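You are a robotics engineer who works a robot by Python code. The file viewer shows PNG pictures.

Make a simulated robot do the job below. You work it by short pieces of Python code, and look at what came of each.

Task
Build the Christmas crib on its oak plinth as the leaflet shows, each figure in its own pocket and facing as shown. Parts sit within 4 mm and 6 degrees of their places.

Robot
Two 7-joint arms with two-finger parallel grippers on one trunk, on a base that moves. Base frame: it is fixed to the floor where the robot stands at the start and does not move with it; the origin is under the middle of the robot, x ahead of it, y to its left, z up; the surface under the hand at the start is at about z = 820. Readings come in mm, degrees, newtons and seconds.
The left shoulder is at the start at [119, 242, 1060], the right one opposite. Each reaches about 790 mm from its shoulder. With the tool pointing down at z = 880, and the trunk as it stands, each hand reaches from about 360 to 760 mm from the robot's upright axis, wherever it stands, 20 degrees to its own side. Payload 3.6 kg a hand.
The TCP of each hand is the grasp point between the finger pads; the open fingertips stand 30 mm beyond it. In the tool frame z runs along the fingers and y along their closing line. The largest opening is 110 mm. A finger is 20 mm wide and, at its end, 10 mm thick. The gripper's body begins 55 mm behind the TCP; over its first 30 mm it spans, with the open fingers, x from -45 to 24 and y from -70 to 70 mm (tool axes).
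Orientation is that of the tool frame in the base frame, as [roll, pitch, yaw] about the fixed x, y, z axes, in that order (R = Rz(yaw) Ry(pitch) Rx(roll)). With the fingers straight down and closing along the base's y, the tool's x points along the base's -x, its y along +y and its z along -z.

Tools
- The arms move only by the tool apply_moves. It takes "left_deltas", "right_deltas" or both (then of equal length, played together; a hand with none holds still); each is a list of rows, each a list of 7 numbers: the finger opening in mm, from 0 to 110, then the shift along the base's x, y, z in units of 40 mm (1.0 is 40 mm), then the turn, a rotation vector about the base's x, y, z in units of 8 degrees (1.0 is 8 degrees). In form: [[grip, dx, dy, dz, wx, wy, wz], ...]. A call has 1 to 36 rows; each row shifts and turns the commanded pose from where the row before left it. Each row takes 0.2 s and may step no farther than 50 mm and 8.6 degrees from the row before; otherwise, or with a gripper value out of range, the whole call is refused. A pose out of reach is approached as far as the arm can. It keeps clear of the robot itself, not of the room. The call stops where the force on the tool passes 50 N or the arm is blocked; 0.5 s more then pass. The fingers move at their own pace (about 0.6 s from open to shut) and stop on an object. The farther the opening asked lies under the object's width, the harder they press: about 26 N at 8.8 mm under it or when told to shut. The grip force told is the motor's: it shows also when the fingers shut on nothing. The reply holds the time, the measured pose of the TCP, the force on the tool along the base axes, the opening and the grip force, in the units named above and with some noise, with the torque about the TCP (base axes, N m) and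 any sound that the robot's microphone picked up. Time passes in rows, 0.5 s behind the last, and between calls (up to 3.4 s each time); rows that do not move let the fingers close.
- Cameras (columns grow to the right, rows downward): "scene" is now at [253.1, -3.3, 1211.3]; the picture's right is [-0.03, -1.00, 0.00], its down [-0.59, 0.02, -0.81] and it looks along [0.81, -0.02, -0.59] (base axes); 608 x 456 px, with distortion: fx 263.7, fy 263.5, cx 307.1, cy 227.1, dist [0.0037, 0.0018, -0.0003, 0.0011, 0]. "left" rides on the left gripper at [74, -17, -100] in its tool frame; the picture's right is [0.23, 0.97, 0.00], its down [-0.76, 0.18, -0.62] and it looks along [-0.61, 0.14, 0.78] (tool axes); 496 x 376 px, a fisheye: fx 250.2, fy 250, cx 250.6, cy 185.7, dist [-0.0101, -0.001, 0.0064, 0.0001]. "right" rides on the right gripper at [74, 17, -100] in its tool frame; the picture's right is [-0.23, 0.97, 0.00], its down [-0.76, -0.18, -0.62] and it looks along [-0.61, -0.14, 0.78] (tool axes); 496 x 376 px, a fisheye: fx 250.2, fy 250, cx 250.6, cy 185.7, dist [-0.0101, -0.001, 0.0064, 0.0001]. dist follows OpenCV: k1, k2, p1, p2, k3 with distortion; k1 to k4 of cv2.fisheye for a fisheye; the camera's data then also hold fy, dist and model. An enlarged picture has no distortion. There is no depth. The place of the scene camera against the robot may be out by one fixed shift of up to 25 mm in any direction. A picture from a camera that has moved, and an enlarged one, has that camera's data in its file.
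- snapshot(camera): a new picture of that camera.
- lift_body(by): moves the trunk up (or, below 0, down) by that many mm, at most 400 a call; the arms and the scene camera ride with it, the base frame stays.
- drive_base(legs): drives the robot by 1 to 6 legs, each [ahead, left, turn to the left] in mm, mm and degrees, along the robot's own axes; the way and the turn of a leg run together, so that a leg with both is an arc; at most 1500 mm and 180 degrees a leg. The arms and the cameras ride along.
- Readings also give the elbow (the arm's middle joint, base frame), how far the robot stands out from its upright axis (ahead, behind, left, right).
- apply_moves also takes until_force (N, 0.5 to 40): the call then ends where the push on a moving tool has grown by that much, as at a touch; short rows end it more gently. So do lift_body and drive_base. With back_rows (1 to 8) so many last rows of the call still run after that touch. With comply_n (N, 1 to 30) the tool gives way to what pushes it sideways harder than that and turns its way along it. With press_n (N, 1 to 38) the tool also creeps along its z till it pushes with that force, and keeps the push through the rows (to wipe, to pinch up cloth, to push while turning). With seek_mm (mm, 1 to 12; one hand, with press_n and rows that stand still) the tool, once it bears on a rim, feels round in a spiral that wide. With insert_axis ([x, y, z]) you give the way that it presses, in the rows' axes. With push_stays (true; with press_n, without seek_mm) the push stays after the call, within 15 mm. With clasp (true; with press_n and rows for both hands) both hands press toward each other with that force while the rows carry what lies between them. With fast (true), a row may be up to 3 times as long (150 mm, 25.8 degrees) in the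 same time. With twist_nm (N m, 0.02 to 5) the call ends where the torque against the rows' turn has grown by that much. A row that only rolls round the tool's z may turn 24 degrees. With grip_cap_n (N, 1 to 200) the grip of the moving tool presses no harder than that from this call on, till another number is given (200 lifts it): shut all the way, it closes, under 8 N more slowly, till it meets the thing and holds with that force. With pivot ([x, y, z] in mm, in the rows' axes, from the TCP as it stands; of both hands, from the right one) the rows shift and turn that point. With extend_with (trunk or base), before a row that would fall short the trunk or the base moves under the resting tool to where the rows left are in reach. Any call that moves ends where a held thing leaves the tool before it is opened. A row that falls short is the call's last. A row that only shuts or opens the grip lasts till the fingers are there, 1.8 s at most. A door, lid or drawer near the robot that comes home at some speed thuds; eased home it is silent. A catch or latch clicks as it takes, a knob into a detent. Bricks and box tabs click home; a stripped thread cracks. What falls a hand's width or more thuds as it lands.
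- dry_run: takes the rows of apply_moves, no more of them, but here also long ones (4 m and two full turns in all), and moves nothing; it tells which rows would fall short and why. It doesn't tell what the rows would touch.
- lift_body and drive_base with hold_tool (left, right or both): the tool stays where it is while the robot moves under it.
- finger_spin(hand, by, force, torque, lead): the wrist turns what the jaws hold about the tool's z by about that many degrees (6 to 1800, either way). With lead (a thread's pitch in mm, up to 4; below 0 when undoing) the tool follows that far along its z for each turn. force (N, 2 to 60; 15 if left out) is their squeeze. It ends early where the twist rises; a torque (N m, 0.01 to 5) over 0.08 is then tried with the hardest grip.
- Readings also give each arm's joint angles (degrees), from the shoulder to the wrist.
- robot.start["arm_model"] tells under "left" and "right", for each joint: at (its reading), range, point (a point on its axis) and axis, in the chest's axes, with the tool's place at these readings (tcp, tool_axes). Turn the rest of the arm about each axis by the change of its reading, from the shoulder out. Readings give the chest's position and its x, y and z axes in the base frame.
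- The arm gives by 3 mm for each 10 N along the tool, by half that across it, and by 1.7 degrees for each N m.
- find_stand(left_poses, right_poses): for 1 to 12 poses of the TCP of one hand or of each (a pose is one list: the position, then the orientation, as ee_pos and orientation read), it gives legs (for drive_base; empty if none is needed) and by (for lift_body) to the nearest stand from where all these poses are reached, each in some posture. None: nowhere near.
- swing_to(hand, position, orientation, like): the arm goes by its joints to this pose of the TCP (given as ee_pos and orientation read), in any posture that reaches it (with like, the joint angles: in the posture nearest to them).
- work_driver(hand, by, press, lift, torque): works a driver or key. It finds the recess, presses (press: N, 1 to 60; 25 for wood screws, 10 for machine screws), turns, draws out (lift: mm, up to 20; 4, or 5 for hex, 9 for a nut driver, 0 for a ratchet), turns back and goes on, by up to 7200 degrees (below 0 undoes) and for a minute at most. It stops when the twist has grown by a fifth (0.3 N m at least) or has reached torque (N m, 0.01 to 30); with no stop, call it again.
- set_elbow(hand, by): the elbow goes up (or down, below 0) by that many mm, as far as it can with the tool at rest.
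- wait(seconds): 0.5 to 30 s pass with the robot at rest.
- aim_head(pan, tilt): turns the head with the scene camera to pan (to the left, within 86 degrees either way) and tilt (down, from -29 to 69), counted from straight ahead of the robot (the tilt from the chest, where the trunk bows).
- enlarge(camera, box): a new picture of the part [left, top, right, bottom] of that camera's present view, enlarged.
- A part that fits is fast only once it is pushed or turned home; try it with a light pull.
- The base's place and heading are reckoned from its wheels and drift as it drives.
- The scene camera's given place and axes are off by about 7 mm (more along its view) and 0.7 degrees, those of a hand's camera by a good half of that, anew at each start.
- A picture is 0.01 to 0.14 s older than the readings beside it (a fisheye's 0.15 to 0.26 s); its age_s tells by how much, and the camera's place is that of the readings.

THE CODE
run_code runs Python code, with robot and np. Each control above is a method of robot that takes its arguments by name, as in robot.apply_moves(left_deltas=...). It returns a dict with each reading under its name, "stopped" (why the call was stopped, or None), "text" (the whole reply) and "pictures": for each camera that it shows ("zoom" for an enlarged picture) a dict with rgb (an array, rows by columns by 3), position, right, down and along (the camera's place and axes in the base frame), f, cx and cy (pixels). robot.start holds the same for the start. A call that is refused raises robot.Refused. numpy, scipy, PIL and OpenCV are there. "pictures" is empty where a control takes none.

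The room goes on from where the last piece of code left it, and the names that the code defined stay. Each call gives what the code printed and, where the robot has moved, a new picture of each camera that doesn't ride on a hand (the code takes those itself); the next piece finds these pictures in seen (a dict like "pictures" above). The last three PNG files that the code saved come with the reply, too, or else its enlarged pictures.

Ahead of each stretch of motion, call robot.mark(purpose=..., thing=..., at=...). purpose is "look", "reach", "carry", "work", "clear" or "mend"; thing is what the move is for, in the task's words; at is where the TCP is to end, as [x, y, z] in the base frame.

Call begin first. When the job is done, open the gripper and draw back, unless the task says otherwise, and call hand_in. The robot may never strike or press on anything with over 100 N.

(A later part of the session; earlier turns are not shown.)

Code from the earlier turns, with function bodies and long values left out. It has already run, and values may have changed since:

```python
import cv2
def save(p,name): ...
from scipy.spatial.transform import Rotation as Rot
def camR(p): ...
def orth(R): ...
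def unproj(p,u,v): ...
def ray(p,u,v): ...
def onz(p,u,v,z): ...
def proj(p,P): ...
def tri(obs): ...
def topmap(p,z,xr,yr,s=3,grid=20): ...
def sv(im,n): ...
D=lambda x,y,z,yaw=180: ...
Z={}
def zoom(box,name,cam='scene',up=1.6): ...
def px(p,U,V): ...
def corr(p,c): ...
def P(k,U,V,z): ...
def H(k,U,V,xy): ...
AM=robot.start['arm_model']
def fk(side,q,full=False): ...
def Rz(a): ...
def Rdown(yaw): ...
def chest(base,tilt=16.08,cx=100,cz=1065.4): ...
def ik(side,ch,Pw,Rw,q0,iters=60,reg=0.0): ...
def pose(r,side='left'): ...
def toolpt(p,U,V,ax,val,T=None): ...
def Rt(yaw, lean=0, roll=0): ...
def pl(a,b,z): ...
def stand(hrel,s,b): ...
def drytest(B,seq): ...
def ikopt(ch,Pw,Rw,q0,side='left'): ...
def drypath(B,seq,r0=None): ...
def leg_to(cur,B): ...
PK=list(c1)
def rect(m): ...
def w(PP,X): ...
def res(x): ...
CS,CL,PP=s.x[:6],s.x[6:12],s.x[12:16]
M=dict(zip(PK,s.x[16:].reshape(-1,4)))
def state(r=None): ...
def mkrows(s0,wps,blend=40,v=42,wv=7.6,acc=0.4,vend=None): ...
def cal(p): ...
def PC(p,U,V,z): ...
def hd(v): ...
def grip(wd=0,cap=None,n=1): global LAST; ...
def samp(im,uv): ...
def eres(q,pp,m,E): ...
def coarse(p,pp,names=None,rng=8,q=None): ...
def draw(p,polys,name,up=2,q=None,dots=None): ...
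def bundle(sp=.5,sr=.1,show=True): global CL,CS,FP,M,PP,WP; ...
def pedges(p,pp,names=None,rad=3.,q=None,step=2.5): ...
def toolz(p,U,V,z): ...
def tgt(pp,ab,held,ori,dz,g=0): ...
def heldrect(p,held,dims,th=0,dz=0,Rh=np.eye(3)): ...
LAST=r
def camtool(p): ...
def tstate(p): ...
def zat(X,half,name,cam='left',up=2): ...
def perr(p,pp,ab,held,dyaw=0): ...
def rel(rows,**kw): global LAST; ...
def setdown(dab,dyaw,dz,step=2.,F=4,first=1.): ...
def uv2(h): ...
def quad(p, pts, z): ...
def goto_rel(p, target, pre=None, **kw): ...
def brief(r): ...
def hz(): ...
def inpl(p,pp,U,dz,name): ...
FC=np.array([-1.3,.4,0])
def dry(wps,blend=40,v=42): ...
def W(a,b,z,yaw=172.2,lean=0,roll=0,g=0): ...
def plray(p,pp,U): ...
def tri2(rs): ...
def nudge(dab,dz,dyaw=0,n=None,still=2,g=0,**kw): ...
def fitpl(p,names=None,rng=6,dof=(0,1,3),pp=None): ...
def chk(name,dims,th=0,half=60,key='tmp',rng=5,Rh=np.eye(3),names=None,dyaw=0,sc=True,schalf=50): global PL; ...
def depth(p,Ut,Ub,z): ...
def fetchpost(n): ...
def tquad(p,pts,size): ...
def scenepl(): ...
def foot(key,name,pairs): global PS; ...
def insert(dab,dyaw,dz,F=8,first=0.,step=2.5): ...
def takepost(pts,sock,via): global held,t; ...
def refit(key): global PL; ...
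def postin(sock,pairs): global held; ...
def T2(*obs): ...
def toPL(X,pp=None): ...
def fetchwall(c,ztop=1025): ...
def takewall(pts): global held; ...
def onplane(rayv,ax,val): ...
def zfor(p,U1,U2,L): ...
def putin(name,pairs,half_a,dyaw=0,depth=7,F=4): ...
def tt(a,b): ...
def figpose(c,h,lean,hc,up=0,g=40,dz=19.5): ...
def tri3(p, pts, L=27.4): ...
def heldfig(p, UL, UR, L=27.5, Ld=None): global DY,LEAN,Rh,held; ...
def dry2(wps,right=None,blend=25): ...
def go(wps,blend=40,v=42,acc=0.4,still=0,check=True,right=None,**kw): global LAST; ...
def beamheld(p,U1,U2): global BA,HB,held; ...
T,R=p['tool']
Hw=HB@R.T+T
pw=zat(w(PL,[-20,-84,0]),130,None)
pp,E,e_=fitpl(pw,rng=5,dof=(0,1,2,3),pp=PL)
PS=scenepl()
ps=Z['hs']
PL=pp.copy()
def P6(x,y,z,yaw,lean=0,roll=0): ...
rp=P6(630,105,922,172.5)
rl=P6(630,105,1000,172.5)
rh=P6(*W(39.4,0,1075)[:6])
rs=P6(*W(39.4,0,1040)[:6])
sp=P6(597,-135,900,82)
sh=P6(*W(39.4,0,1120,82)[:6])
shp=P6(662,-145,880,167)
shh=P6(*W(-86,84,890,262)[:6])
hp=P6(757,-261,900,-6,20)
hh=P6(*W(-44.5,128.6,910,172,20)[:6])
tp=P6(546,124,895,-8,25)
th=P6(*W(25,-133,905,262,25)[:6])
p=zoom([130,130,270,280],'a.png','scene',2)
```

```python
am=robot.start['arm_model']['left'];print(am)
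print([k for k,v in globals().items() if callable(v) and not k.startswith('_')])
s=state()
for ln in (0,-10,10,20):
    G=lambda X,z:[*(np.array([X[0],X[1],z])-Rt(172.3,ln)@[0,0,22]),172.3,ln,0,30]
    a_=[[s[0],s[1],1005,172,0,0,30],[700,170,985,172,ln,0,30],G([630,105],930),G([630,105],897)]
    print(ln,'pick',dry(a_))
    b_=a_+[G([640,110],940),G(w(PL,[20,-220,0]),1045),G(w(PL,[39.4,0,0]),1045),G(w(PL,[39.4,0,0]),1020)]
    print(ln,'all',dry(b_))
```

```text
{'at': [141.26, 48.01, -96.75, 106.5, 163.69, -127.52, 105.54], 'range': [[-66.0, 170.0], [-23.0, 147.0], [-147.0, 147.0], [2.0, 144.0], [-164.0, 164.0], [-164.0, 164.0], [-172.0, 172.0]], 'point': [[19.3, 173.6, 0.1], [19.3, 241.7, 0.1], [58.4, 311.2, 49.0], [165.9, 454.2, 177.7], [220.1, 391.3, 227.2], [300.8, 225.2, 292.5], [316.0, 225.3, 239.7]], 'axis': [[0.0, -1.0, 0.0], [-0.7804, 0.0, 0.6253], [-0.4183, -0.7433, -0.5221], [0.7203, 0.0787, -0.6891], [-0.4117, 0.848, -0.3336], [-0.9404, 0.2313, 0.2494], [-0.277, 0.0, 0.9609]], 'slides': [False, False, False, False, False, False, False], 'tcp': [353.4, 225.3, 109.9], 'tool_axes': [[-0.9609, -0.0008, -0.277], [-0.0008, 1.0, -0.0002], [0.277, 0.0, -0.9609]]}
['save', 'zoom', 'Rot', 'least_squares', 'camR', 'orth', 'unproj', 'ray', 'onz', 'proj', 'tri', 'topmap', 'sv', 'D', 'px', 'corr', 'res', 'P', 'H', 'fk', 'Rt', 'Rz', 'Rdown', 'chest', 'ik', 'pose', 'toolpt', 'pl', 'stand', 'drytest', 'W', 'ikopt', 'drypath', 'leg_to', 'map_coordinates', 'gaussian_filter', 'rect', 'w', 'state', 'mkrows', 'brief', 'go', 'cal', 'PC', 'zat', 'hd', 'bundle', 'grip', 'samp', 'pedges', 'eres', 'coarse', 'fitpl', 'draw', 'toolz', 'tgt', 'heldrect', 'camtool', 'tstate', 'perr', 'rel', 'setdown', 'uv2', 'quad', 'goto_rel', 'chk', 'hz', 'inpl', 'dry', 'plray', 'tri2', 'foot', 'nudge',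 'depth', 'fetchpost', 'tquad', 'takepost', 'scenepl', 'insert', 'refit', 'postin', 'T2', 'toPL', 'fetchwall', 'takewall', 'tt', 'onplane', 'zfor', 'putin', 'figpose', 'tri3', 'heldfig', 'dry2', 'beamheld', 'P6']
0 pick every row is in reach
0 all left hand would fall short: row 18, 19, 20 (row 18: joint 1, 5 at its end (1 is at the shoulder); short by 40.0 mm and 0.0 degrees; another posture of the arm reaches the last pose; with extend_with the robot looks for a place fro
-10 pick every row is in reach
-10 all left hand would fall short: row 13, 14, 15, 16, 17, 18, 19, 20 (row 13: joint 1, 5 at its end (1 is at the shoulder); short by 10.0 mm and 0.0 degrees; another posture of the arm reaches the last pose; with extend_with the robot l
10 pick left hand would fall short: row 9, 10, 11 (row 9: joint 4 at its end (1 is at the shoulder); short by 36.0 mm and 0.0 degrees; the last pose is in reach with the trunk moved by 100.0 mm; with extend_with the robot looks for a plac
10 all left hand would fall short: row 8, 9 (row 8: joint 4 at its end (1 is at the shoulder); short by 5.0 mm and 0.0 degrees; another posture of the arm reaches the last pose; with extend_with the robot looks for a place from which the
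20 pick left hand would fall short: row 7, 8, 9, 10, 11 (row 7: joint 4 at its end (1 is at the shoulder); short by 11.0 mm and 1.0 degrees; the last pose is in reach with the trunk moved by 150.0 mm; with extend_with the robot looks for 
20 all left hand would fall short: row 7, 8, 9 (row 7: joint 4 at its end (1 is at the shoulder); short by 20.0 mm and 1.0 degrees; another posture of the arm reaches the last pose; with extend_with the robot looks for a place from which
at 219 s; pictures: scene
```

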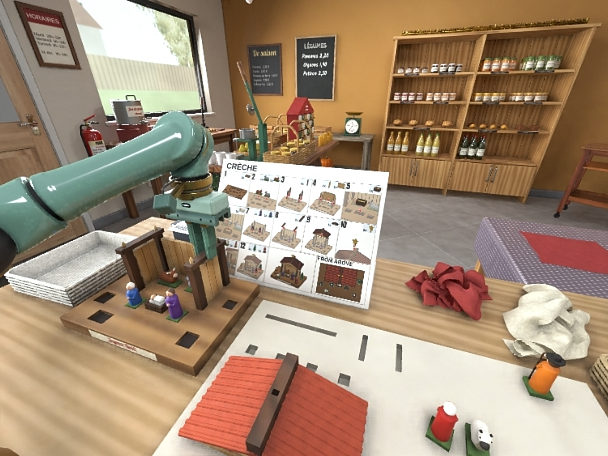

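```python
Tn,Rn=pose(LAST);fw=np.r_[uv2(-29),0];lf=np.r_[uv2(61),0];B0=np.array([206.1,78.5,0])
Rw=Rt(151,90)
def probe(x,z):
    X=B0+fw*x+lf*242+[0,0,z];rv=Rot.from_matrix(Rw@Rn.T).as_rotvec(degrees=True)
    return robot.dry_run(left_deltas=[[0,*((X-Tn)/40),*(rv/8)]])['text']
print(Rw[:,2])
for z in (1060,1260,1460):
    for x in (820,860,890,920): print(z,x,probe(x,z)[:260])
```

```text
[ 0.87 -0.48 -0.  ]
1060 820 every row is in reach
1060 860 every row is in reach
1060 890 every row is in reach
1060 920 left hand would fall short: row 1 (row 1: the arm is stretched; short by 7.0 mm and 1.0 degrees; the last pose is in reach with the trunk moved by -50.0 mm; with extend_with the robot looks for a place from which the rows are in reach)
1260 820 every row is in reach
1260 860 every row is in reach
1260 890 left hand would fall short: row 1 (row 1: the arm is stretched; short by 17.0 mm and 3.0 degrees; no clear posture reaches the last pose from here; it does with the base 100.0 mm ahead and 0.0 to the left; with extend_with the robot looks for a place from whic
1260 920 left hand would fall short: row 1 (row 1: the arm is stretched; short by 60.0 mm and 9.0 degrees; no clear posture reaches the last pose from here; it does with the base 100.0 mm ahead and 0.0 to the left; with extend_with the robot looks for a place from whic
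1460 820 left hand would fall short: row 1 (row 1: the arm is stretched; short by 85.0 mm and 12.0 degrees; no clear posture reaches the last pose from here; it does with the base 100.0 mm ahead and 0.0 to the left and the trunk moved by 150.0; with extend_with the rob
1460 860 left hand would fall short: row 1 (row 1: the arm is stretched; short by 138.0 mm and 18.0 degrees; no clear posture reaches the last pose from here; it does with the base 100.0 mm ahead and 0.0 to the left and the trunk moved by 300.0; with extend_with the ro
1460 890 left hand would fall short: row 1 (row 1: the arm is stretched; short by 179.0 mm and 23.0 degrees; no clear posture reaches the last pose from here; it does with the base 200.0 mm ahead and 0.0 to the left; with extend_with the robot looks for a place from wh
1460 920 left hand would fall short: row 1 (row 1: the arm is stretched; short by 218.0 mm and 27.0 degrees; no clear posture reaches the last pose from here; it does with the base 200.0 mm ahead and 0.0 to the left and the trunk moved by 150.0; with extend_with the ro
at 219 s; pictures: scene
```

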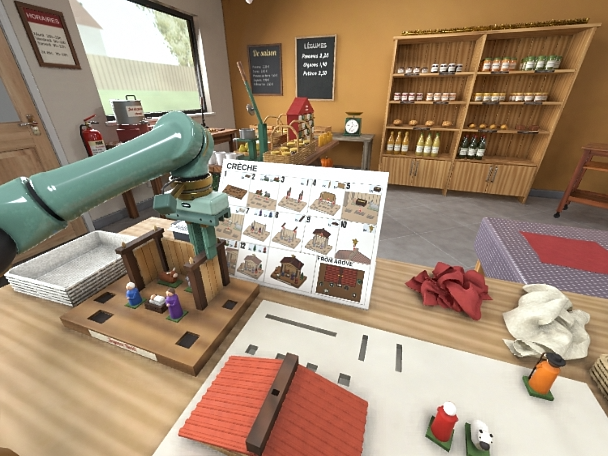

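```python
rg=np.array(AM['left']['range']);q0=np.array(LAST['left_joint angles'])
def CH(up,turn=0,dx=0,dy=0,k=200):
    f=max(0,1-up/k);return chest((206.1+dx,78.5+dy,-29+turn),tilt=16.5*f,cx=102*f,cz=1059+up)
def tq(ch,wp,q=None):
    q,e=ikopt(ch,wp[:3],Rt(*wp[3:6]),q0 if q is None else q);return f"{np.round(q).astype(int)} e{e:.1f} m{(np.minimum(q-rg[:,0],rg[:,1]-q)).min():.0f}"
for up in (100,150,200):
    ch=CH(up);print('UP',up)
    print(' roof pick',tq(ch,[630,105,920,172,0,0]))
    print(' roof mid',tq(ch,W(20,-220,1070)))
    print(' roof hover',tq(ch,W(39.4,0,1070)))
    for yaw,ln in ((82,0),(82,30),(82,-30),(262,0),(262,-30),(262,30)):
        X=w(PL,[39.4,0,0]);X[2]=1085
        T=X-Rt(yaw,ln)@[0,0,20];S=np.array([597,-135,875])-Rt(yaw,ln)@[0,0,20]
        print(' star',yaw,ln,tq(ch,[*T,yaw,ln,0]),' pick',tq(ch,[*S,yaw,ln,0],np.array([110,10,-93,110,124,-104,71.])))
```

```text
UP 100
 roof pick [  96   60  -97  133  114 -101  127] e0.0 m11
 roof mid [ 121   65 -102   97  143 -122   95] e0.0 m21
 roof hover [ 122   82  -98   78  140 -134   67] e0.0 m24
 star 82 0 [ 133   79 -106   75  146 -141  -19] e0.0 m18  pick [  89   13  -92   94  114 -105   46] e0.0 m36
 star 82 30 [  95   81  -61   58  164 -144  -26] e1.9 m0  pick [ 79  32 -87 113  85 -71  34] e0.0 m31
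 star 82 -30 [ 141   73 -124   88  135 -149   -3] e0.0 m15  pick [  94   -9 -105   63  144 -133   53] e0.0 m14
 star 262 0 [ 140   79 -115   75  146 -138  159] e0.0 m13  pick [ 131  -11 -147   93  161  -44  172] e18.7 m0
 star 262 -30 [  96   81  -62   58  164 -144  154] e1.9 m0  pick [ 128    7 -147  110  129   -6  172] e14.9 m0
 star 262 30 [ 149   70 -136   88  133 -141  172] e0.1 m0  pick [ 125  -18 -147   78  164  -72  172] e75.6 m0
UP 150
 roof pick [  78   57  -91  125  105 -100  122] e0.0 m19
 roof mid [ 104   62  -94   93  134 -116   91] e0.0 m30
 roof hover [ 100   79  -87   75  131 -122   59] e0.0 m33
 star 82 0 [ 112   78  -95   73  136 -128  -28] e0.0 m28  pick [  76   11  -89   85  105 -104   38] e0.0 m34
 star 82 30 [  76   77  -49   53  155 -136  -36] e0.0 m9  pick [ 61  28 -77 104  81 -74  23] e0.0 m40
 star 82 -30 [ 120   71 -113   85  124 -138   -9] e0.0 m26  pick [  80  -14  -99   47  130 -135   44] e0.0 m9
 star 262 0 [ 120   78 -106   73  136 -125  150] e0.0 m22  pick [ 115   -9 -147   82  155  -46  172] e22.5 m0
 star 262 -30 [  84   78  -61   53  156 -132  140] e0.0 m8  pick [ 113    7 -147  100  123   -6  172] e12.9 m0
 star 262 30 [ 128   70 -125   85  124 -132  167] e0.1 m5  pick [ 104  -19 -147   57  164  -84  172] e72.4 m0
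UP 200
 roof pick [ 67  53 -91 115  97 -95 115] e0.0 m29
 roof mid [  88   59  -86   87  125 -112   86] e0.0 m39
 roof hover [  81   74  -77   69  124 -114   52] e0.0 m40
 star 82 0 [  90   74  -83   68  128 -119  -35] e0.0 m36  pick [  65    7  -85   72   97 -101   28] e0.0 m30
 star 82 30 [  61   69  -34   46  143 -134  -42] e0.0 m21  pick [ 53  25 -77  92  78 -67  12] e0.0 m48
 star 82 -30 [ 101   68 -103   79  115 -129  -15] e0.0 m35  pick [  66  -23  -90   22  106 -125   23] e5.7 m0
 star 262 0 [ 100   74  -97   68  130 -115  143] e0.0 m29  pick [  99  -10 -147   69  150  -50  172] e18.9 m0
 star 262 -30 [  64   70  -41   46  145 -131  135] e0.0 m19  pick [ 100    6 -147   90  119   -6  172] e6.2 m0
 star 262 30 [ 110   67 -117   79  116 -122  163] e0.0 m9  pick [  79  -23 -147   25  160  -98  172] e60.4 m0
at 219 s; pictures: none, as the robot has not moved
```

```python
Z['roofS0']=zat([630,105,880],135,None,'scene')
s=state()
robot.mark(purpose='clear',thing='second beam',at=[float(s[0]),float(s[1]),1127.])
grip(30)
r=robot.lift_body(by=150);LAST=r;brief(r)
print(r['text'])
```

```text
t 219.8 st [842.6 317.2 976.2 171.9  -0.1   0. ] F [0.0, -0.5, -0.6] tq [0.0, 0.01, -0.01] grip 30.0 0.0 q [ 136   85 -101   98  148 -138   87] stop: 
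t 222.3 st [ 844.4  316.  1125.4  172.    -0.2   -0.1] F [0.9, 0.8, 0.4] tq [0.02, 0.03, 0.03] grip 30.0 0.0 q [ 103   76  -78   86  144 -139   85] stop: 
t: 222.3
left_ee_pos: [844.4, 316.0, 1125.4]
left_orientation: [179.9, -0.2, 172.0]
left_force: [0.9, 0.8, 0.4]
left_torque: [0.02, 0.03, 0.03]
left_grip_width: 30.0
left_grasp_force: 0.0
left_joint angles: [103.3, 75.5, -77.5, 85.7, 143.6, -139.2, 84.7]
left_elbow: [615.3, 468.1, 1222.5]
right_ee_pos: [423.9, -367.2, 1206.8]
right_orientation: [-179.8, 0.2, 151.1]
right_force: [0.4, -0.1, 0.0]
right_torque: [0.02, 0.0, 0.0]
right_grip_width: 109.9
right_grasp_force: 0.1
right_joint angles: [140.8, 57.5, -108.4, 110.2, -105.9, 124.4, -172.2]
right_elbow: [152.6, -448.4, 1332.7]
trunk travel left (down, up): [-323.0, 440.0]
robot x, y, heading: [206.1, 78.5, -29.0]
stands out: [503.0, 315.0, 603.0, 562.0]
chest position: [246.4, 56.3, 1209.8]
chest axes: [[0.868, -0.4798, -0.1278], [0.4838, 0.8752, -0.0001], [0.1119, -0.0618, 0.9918]]
head pan, tilt: [40.0, 26.0]
at 222 s; pictures: scene, 887_zoom.png
```

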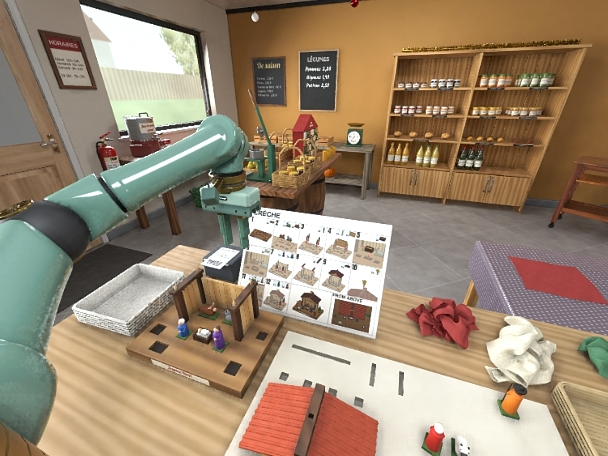

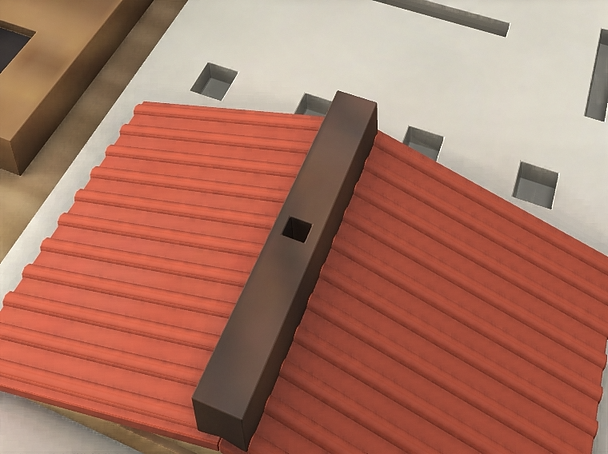

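```python
Z['cr']=zat(w(PL,[20,-10,80]),150,'a.png')
Z['roofS1']=zat([630,105,880],135,'b.png','scene')
Z['crS']=zat(w(PP,[39,0,90]),135,'c.png','scene')
ln=0
G=lambda X,z:[*(np.array([X[0],X[1],z])-Rt(172.3,ln)@[0,0,22]),172.3,ln,0,36]
a_=[[700,170,1030,172,ln,0,36],G([630,105],930),G([630,105],897)]
print('pick',dry(a_))
b_=a_+[G([640,110],960),G(w(PL,[-10,-220,0]),1045),G(w(PL,[39.4,0,0]),1045),G(w(PL,[39.4,0,0]),1015)]
print('all',dry(b_))
c_=b_+[W(39,0,1075),W(0,-200,1070,130),[597,-135,950,82,0,0,30],[597,-135,895,82,0,0,30],[610,-110,990,82,0,0,30],W(39,-100,1130,82),W(39,0,1130,82),W(39,0,1090,82)]
print('star',dry(c_))
```

```text
pick every row is in reach
all every row is in reach
star every row is in reach
at 222 s; pictures: scene, a.png, b.png, c.png
```

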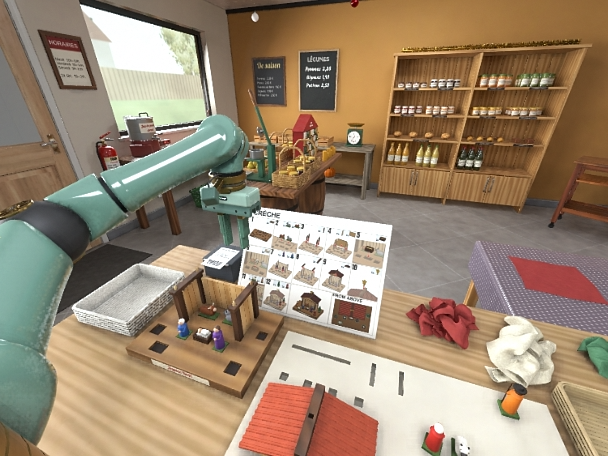

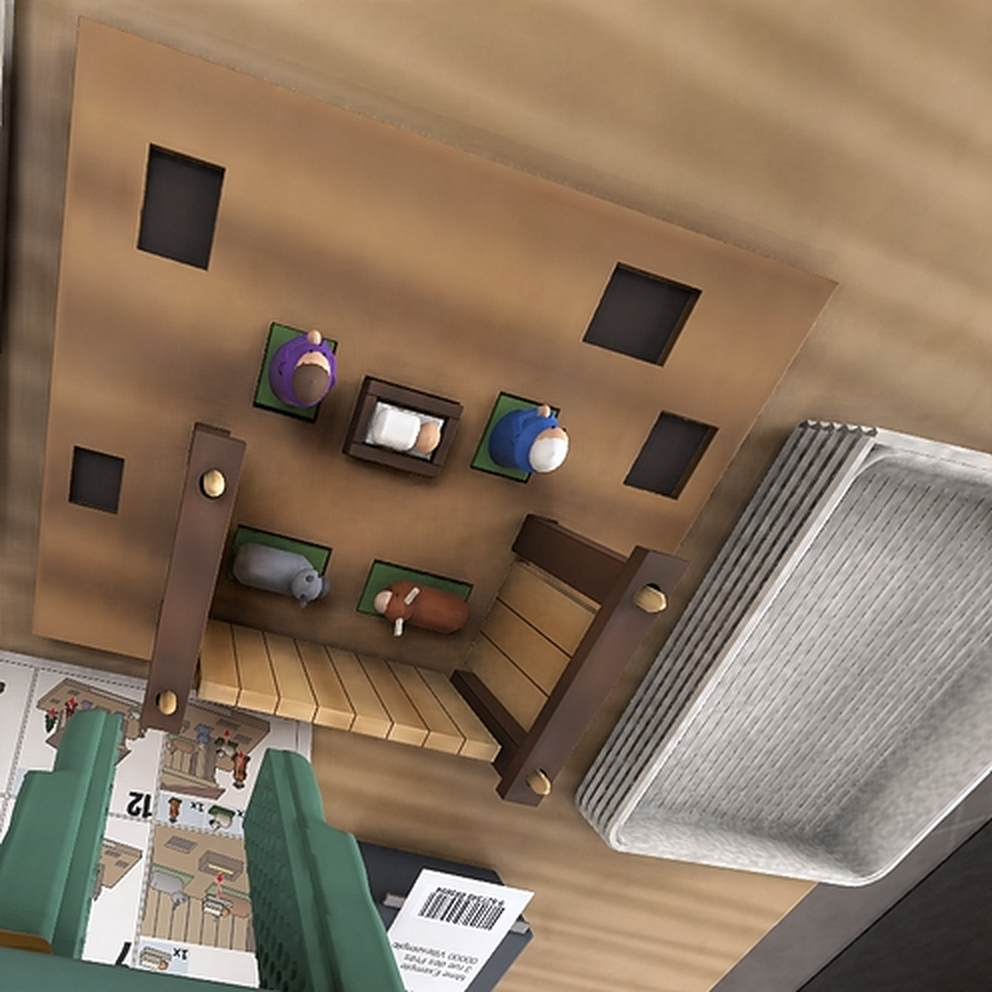

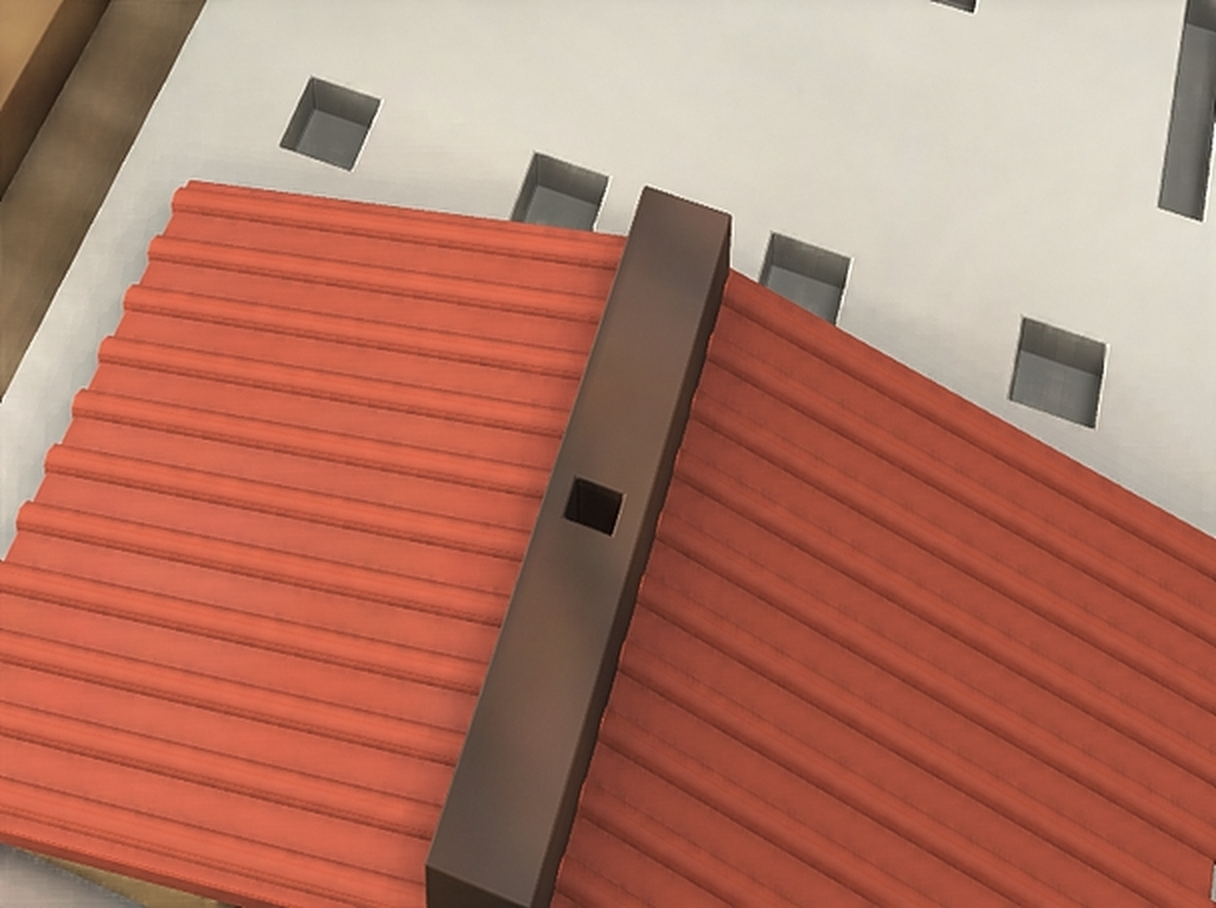

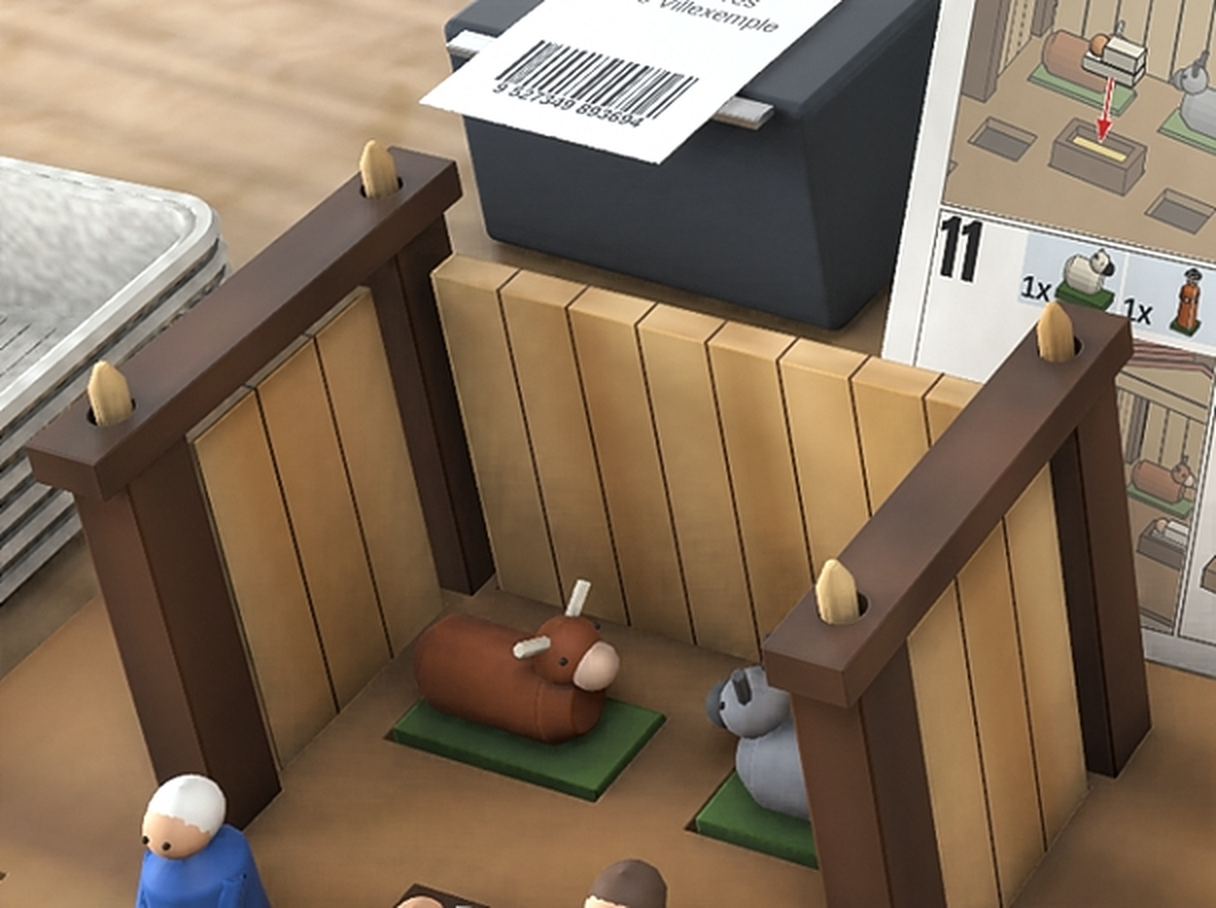

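```python
def scenepl(pp0=None,rng=6):
    global PP
    p=zat(w(PP,[-20,0,0]),160,None,'scene');pp,E,e=fitpl(p,rng=rng,dof=(0,1,2,3),pp=PP if pp0 is None else pp0);print('scene wide',pp,len(E),round(e,2));Z['sw']=p;Z['swE']=E;PP=pp.copy();return pp
print(PP);PS=scenepl(np.array([813.9,402.5,847.7,-7.9]),8)
draw(Z['sw'],[(w(PS,rect(M[n])),(0,255,255)) for n in PK],'a.png',dots=Z['swE'])
pp,E,e_=fitpl(Z['cr'],rng=5,dof=(0,1,2,3),pp=PL);print(pp,len(E),e_)
for nm,Uh,Us in (('FL',(660,604),(103,364)),('BL',(544,789),(372,142)),('FR',(212,488),(834,563)),('BR',(166,711),(1053,305))):
    print(nm,tri2([plray(Z['cr'],pp,Uh),plray(Z['crS'],PS,Us)]))
for a,b in (((672,182),(646,186)),((752,206),(730,215)),((384,798),(426,867)),((593,460),(596,506))):
    print(T2(('roofS0',*a),('roofS1',*b)))
```

```text
[814.09 402.77 847.66  -7.9 ]
scene wide [812.35 402.74 849.58  -7.92] 232 0.17
[817.87 403.05 849.82  -7.86] 170 0.1815951414051154
FL (array([  0.29,  82.89, 120.35]), np.float64(0.1062206495604255))
BL (array([ 78.01,  82.2 , 121.19]), np.float64(0.10587865614723595))
FR (array([  1.1 , -84.12, 119.29]), np.float64(0.05286769814326033))
BR (array([ 80.81, -83.64, 118.57]), np.float64(0.011835995422739852))
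(array([690.42, 108.7 , 907.94]), [0.1, 0.1])
(array([689.96,  92.06, 905.26]), [0.2, 0.2])
(array([579.86, 124.94, 902.77]), [0.4, 0.4])
(array([633.5 , 107.82, 907.37]), [0.1, 0.1])
at 222 s; pictures: a.png
```

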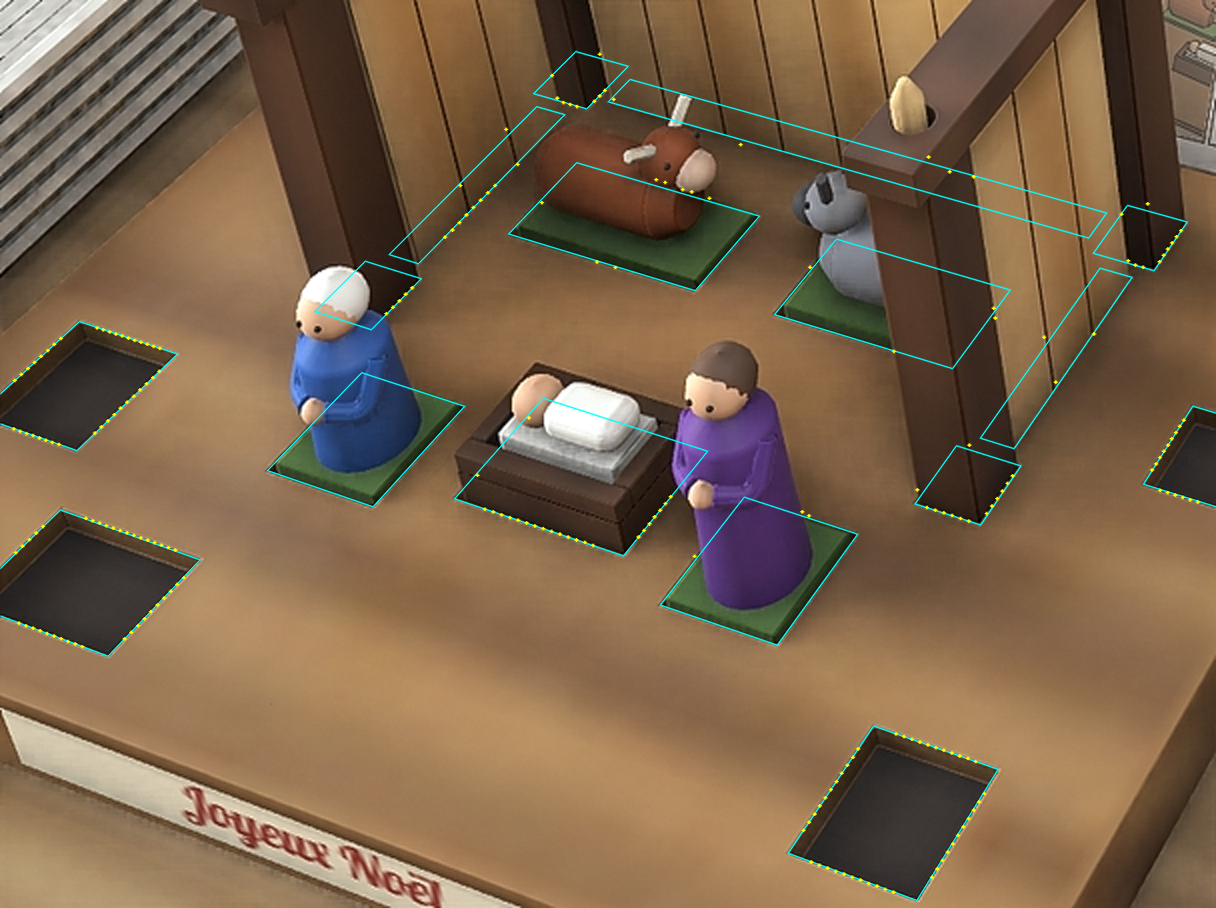

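```python
robot.mark(purpose='reach',thing='roof',at=[635,108,923])
r=go([[680,150,1040,172,0,0,38],[636,108,990,172,0,0,40],[636,108,952,172,0,0,40]],blend=[50,30],still=2)
Z['g']=p=zat([635,108,890],125,'a.png');print(tstate(p))
Z['g1']=zat([645,108,900],60,'b.png')
Z['gs']=zat([630,108,900],100,'c.png','scene')
```

```text
t 225.0 st [638.4 108.8 953.1 171.7  -0.2  -0.3] F [0.4, 0.9, -0.2] tq [-0.02, 0.0, -0.02] grip 40.2 0.1 q [  82   60  -87  130  112 -106  125] stop: 
[636.55 107.58 952.84 171.9   -0.31  -0.11]
at 225 s; pictures: scene, a.png, b.png, c.png
```

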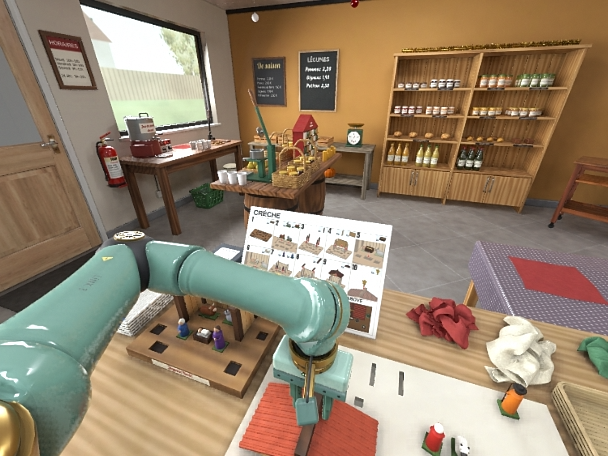

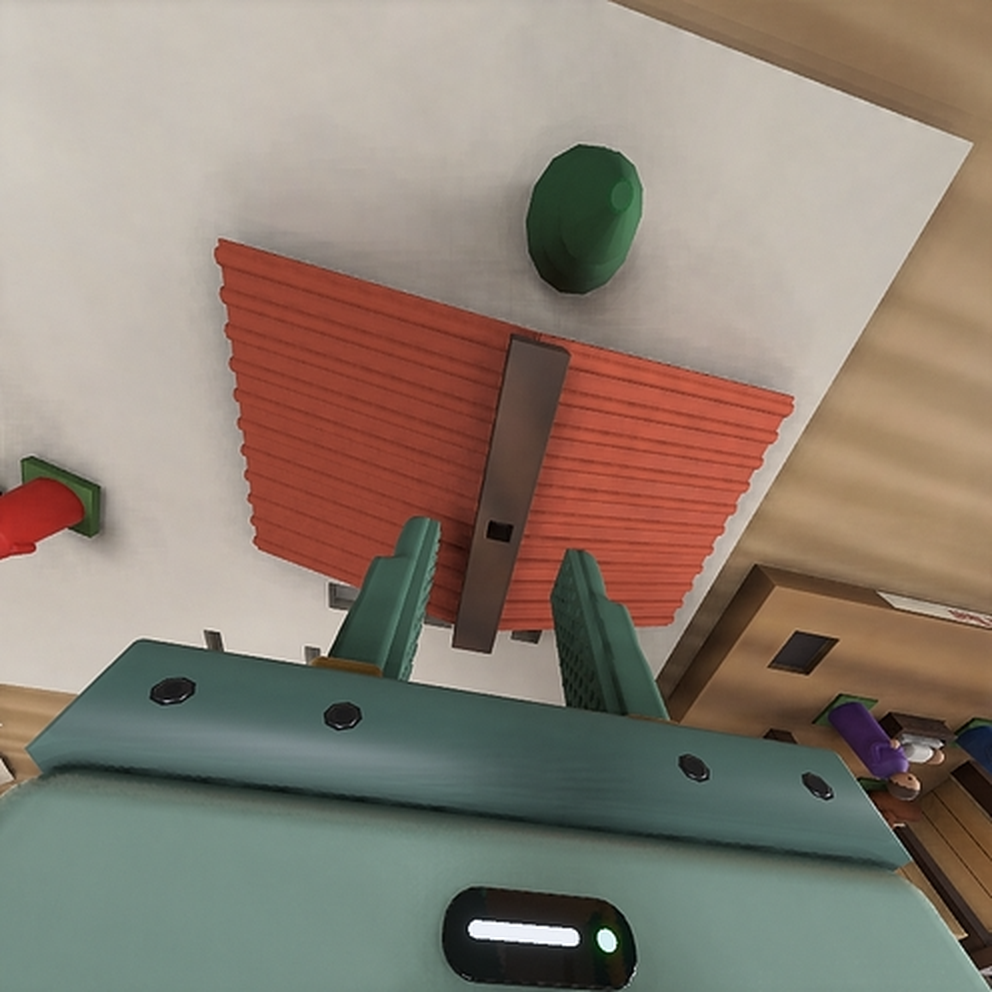

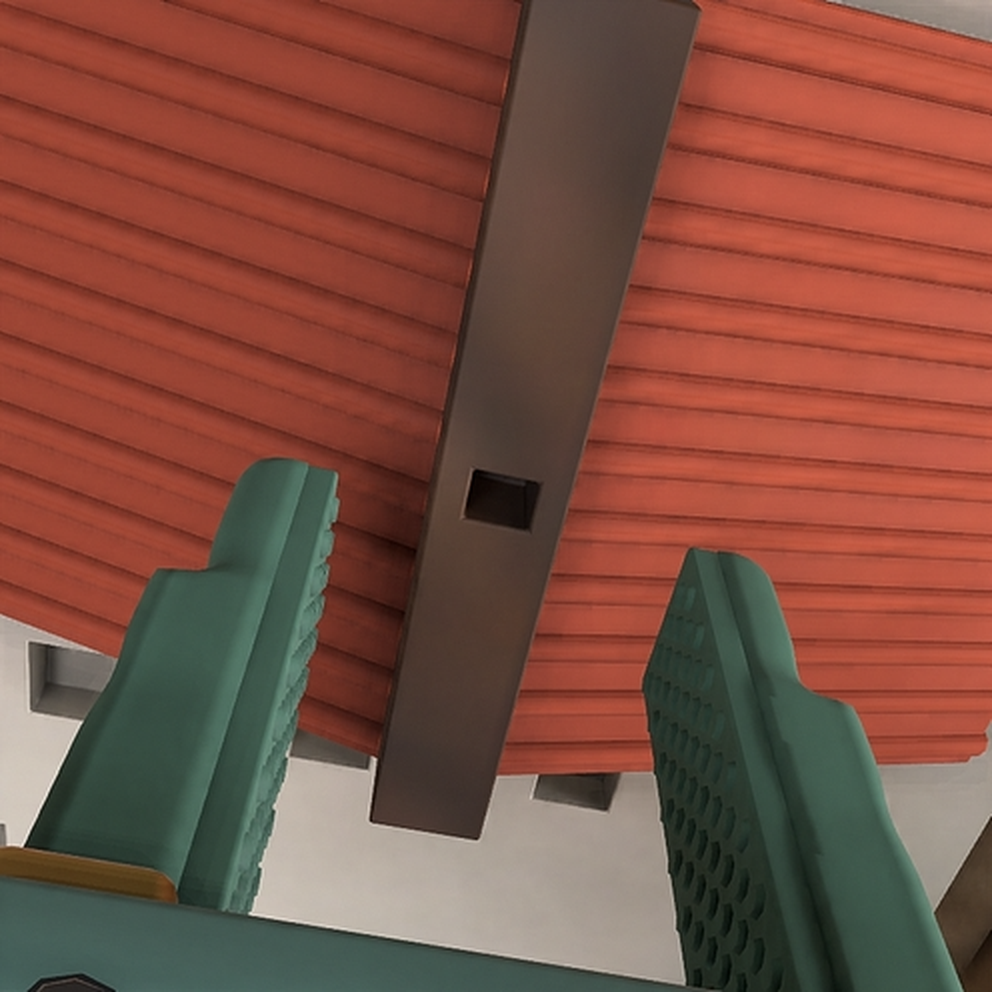

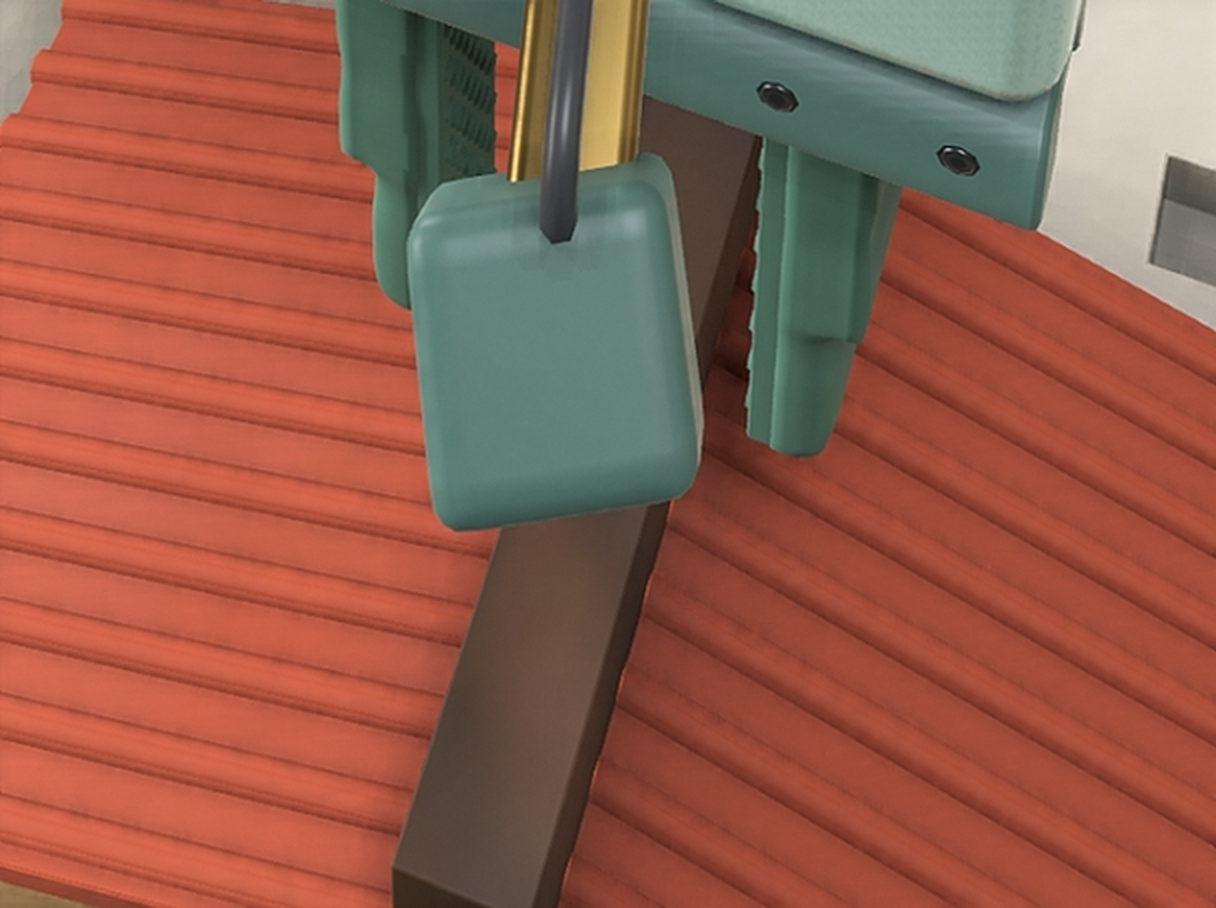

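```python
for z in (904,906):
    c,h=quad(Z['g'],[(512,339),(569,352),(490,653),(453,648)],z)
    c1,h1=quad(Z['g1'],[(472,468),(542,481),(532,532),(462,519)],z)
for z in (848,852): quad(Z['g'],[(219,240),(793,399),(671,625),(258,548)],z)
print('ridge side',depth(Z['roofS0'],(486,838),(497,880),905),depth(Z['roofS0'],(384,798),(392,858),905),depth(Z['roofS0'],(752,206),(757,262),905),depth(Z['roofS1'],(730,215),(730,268),906))
print('tree tip',PC(Z['g'],622,192,919))
Z['treeA']=zat([548,124,870],45,'a.png')
Z['redA']=zat([661,-101,865],50,'b.png')
sv(cv2.resize(np.asarray(Z['roofS0']['rgb']).astype('uint8'),None,fx=2,fy=2,interpolation=cv2.INTER_CUBIC),'c.png')
```

```text
centre [635.7  107.36 904.  ] yaw 172.59 (np.float64(172.5), np.float64(174.6)) len 115.34 wid 16.62
centre [636.03 107.68 904.  ] yaw 173.9 (np.float64(174.2), np.float64(173.7)) len 7.26 wid 9.37
centre [634.8 107.3 906. ] yaw 172.59 (np.float64(172.5), np.float64(174.6)) len 113.84 wid 16.41
centre [635.13 107.62 906.  ] yaw 173.9 (np.float64(174.2), np.float64(173.7)) len 7.17 wid 9.25
centre [636.28 107.54 848.  ] yaw 172.51 (np.float64(172.8), np.float64(172.4)) len 119.18 wid 226.07
centre [634.95 107.45 852.  ] yaw 172.51 (np.float64(172.8), np.float64(172.4)) len 116.91 wid 221.76
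ridge side 13.2 17.6 17.4 16.6
tree tip [547.96 127.55 919.  ]
at 225 s; pictures: a.png, b.png, c.png
```

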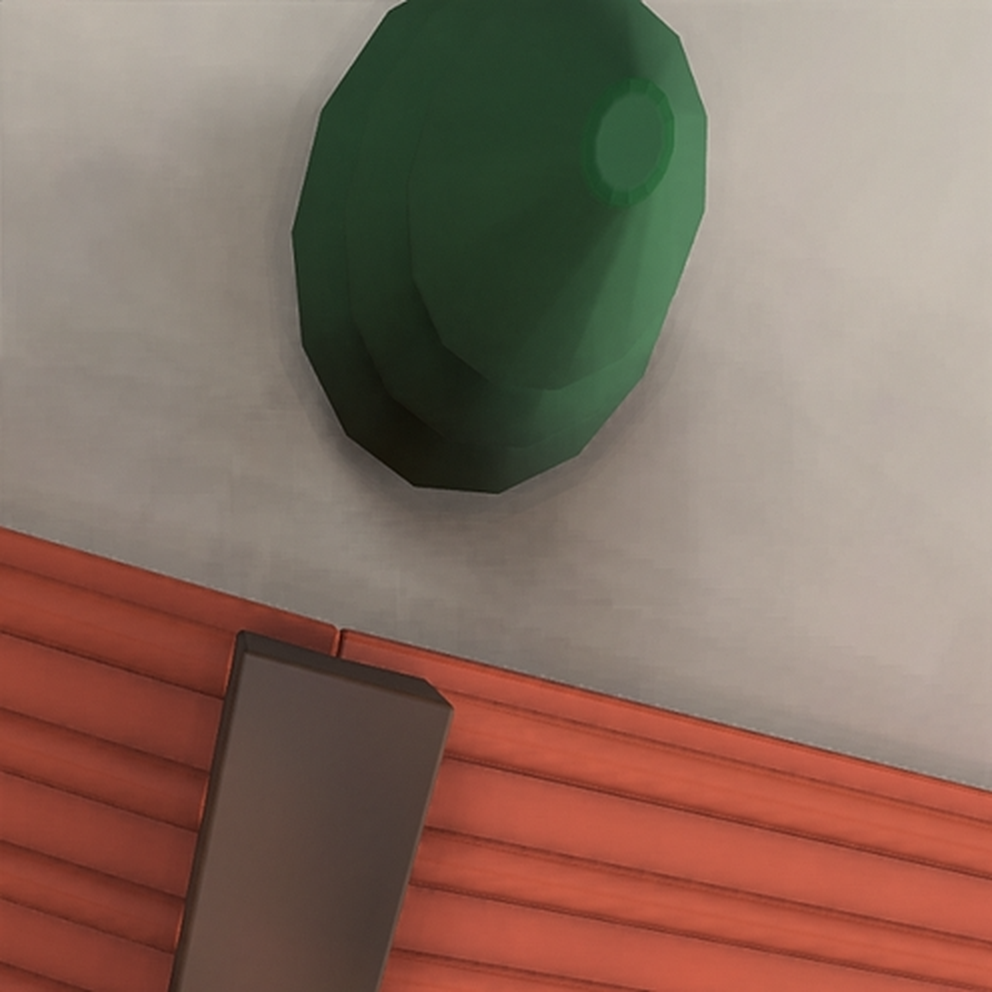

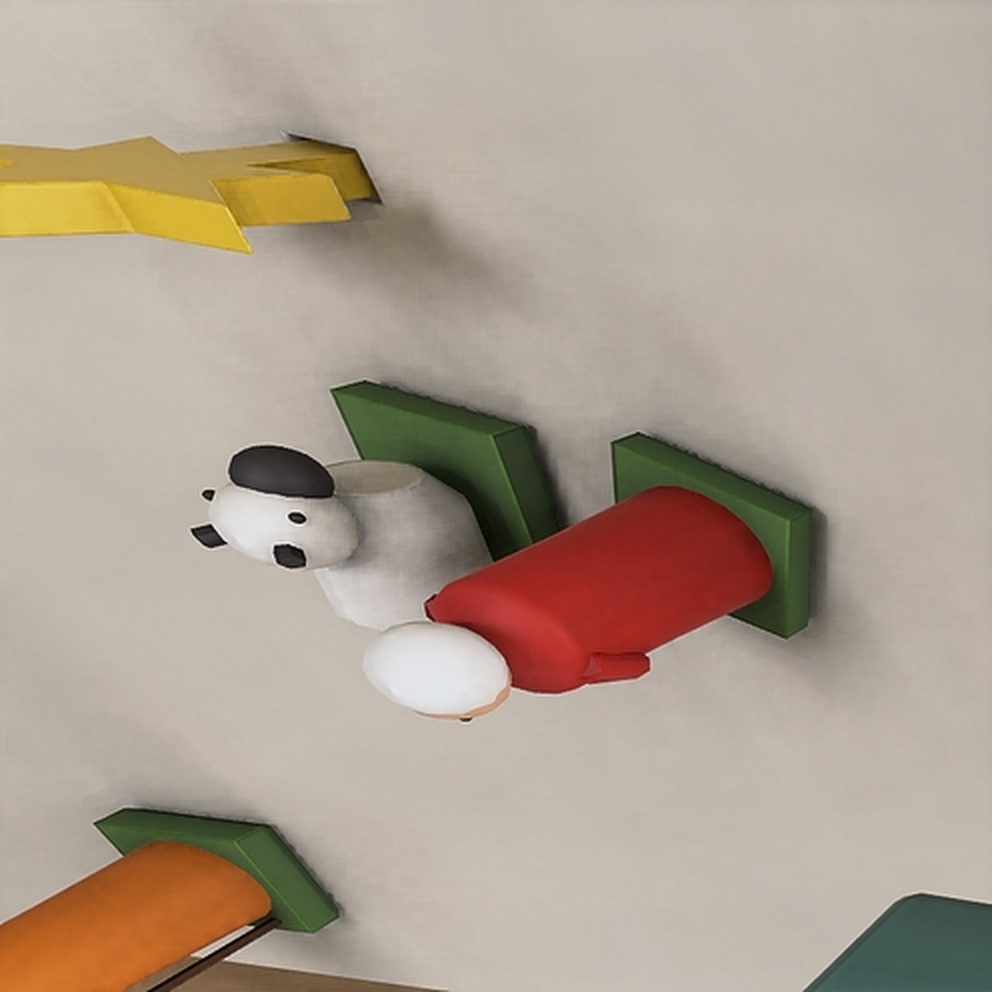

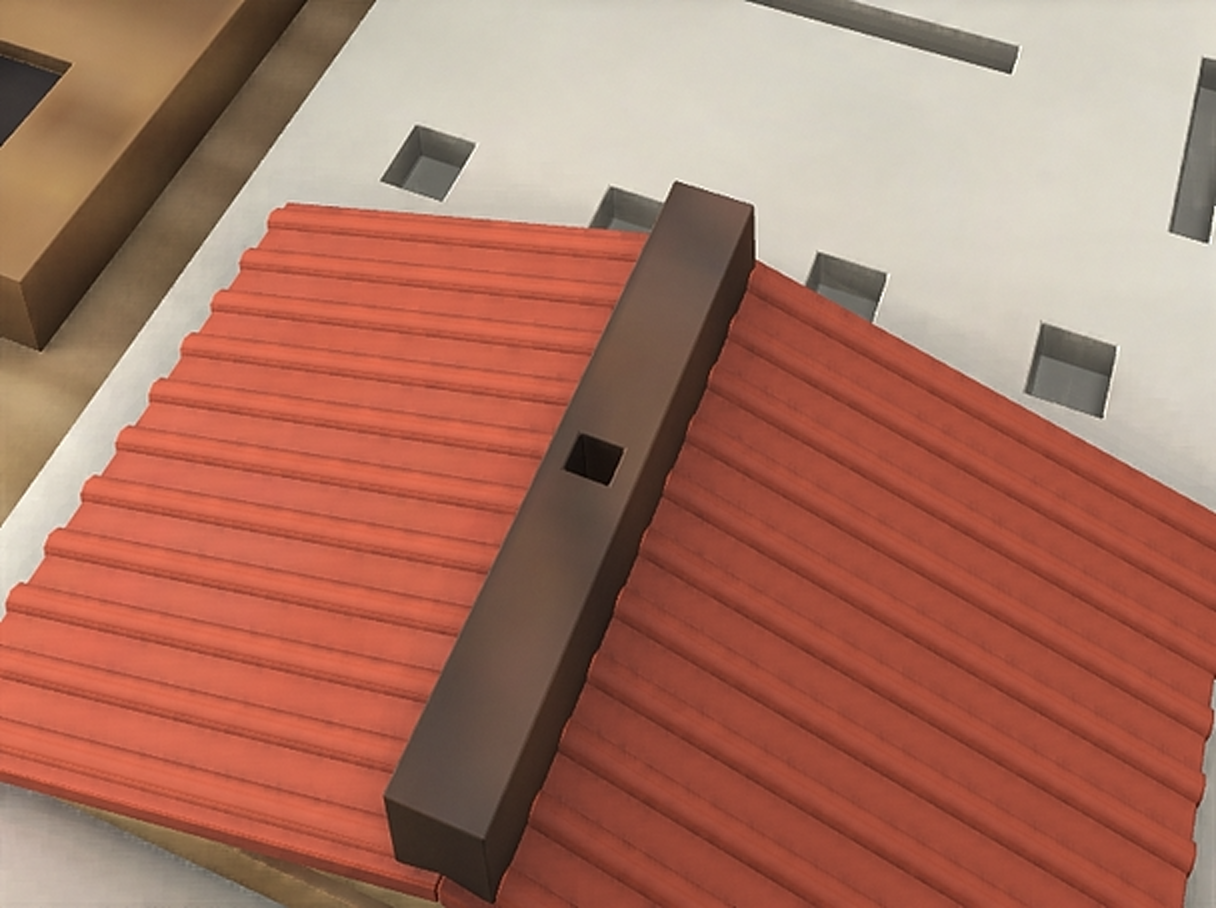

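```python
p=Z['g'];h=172.6;T=np.r_[635.6,107.5,920.5]-Rt(h)@[FC[0],FC[1],0]
r=goto_rel(p,[*T,h,0,0,30],v=14,still=1)
r=grip(0,200)
r=rel([[0,0,0,0]])
Z['g2']=p=zat([635,108,890],125,'a.png');print(tstate(p))
Z['g3']=zat([640,108,900],68,'b.png')
```

```text
t 226.8 st [632.9 107.8 920.8 172.2   0.1   0. ] F [0.6, -0.1, 0.2] tq [0.02, -0.04, -0.02] grip 30.1 0.1 q [  78   59  -88  129  104 -102  124] stop: 
t 227.4 st [632.6 107.7 920.7 172.3   0.3   0.2] F [0.6, -1.0, 1.3] tq [0.18, 0.03, -0.02] grip 17.4 26.1 q [  77   59  -88  130  104 -102  124] stop: 
t 227.7 st [632.6 107.7 920.7 172.3   0.3   0.2] F [-0.2, -0.4, 0.8] tq [0.13, 0.04, -0.02] grip 17.5 25.6 q [  77   59  -88  130  104 -102  124] stop: 
[632.32 107.47 920.58 172.24   0.26   0.19]
at 228 s; pictures: scene, a.png, b.png
```

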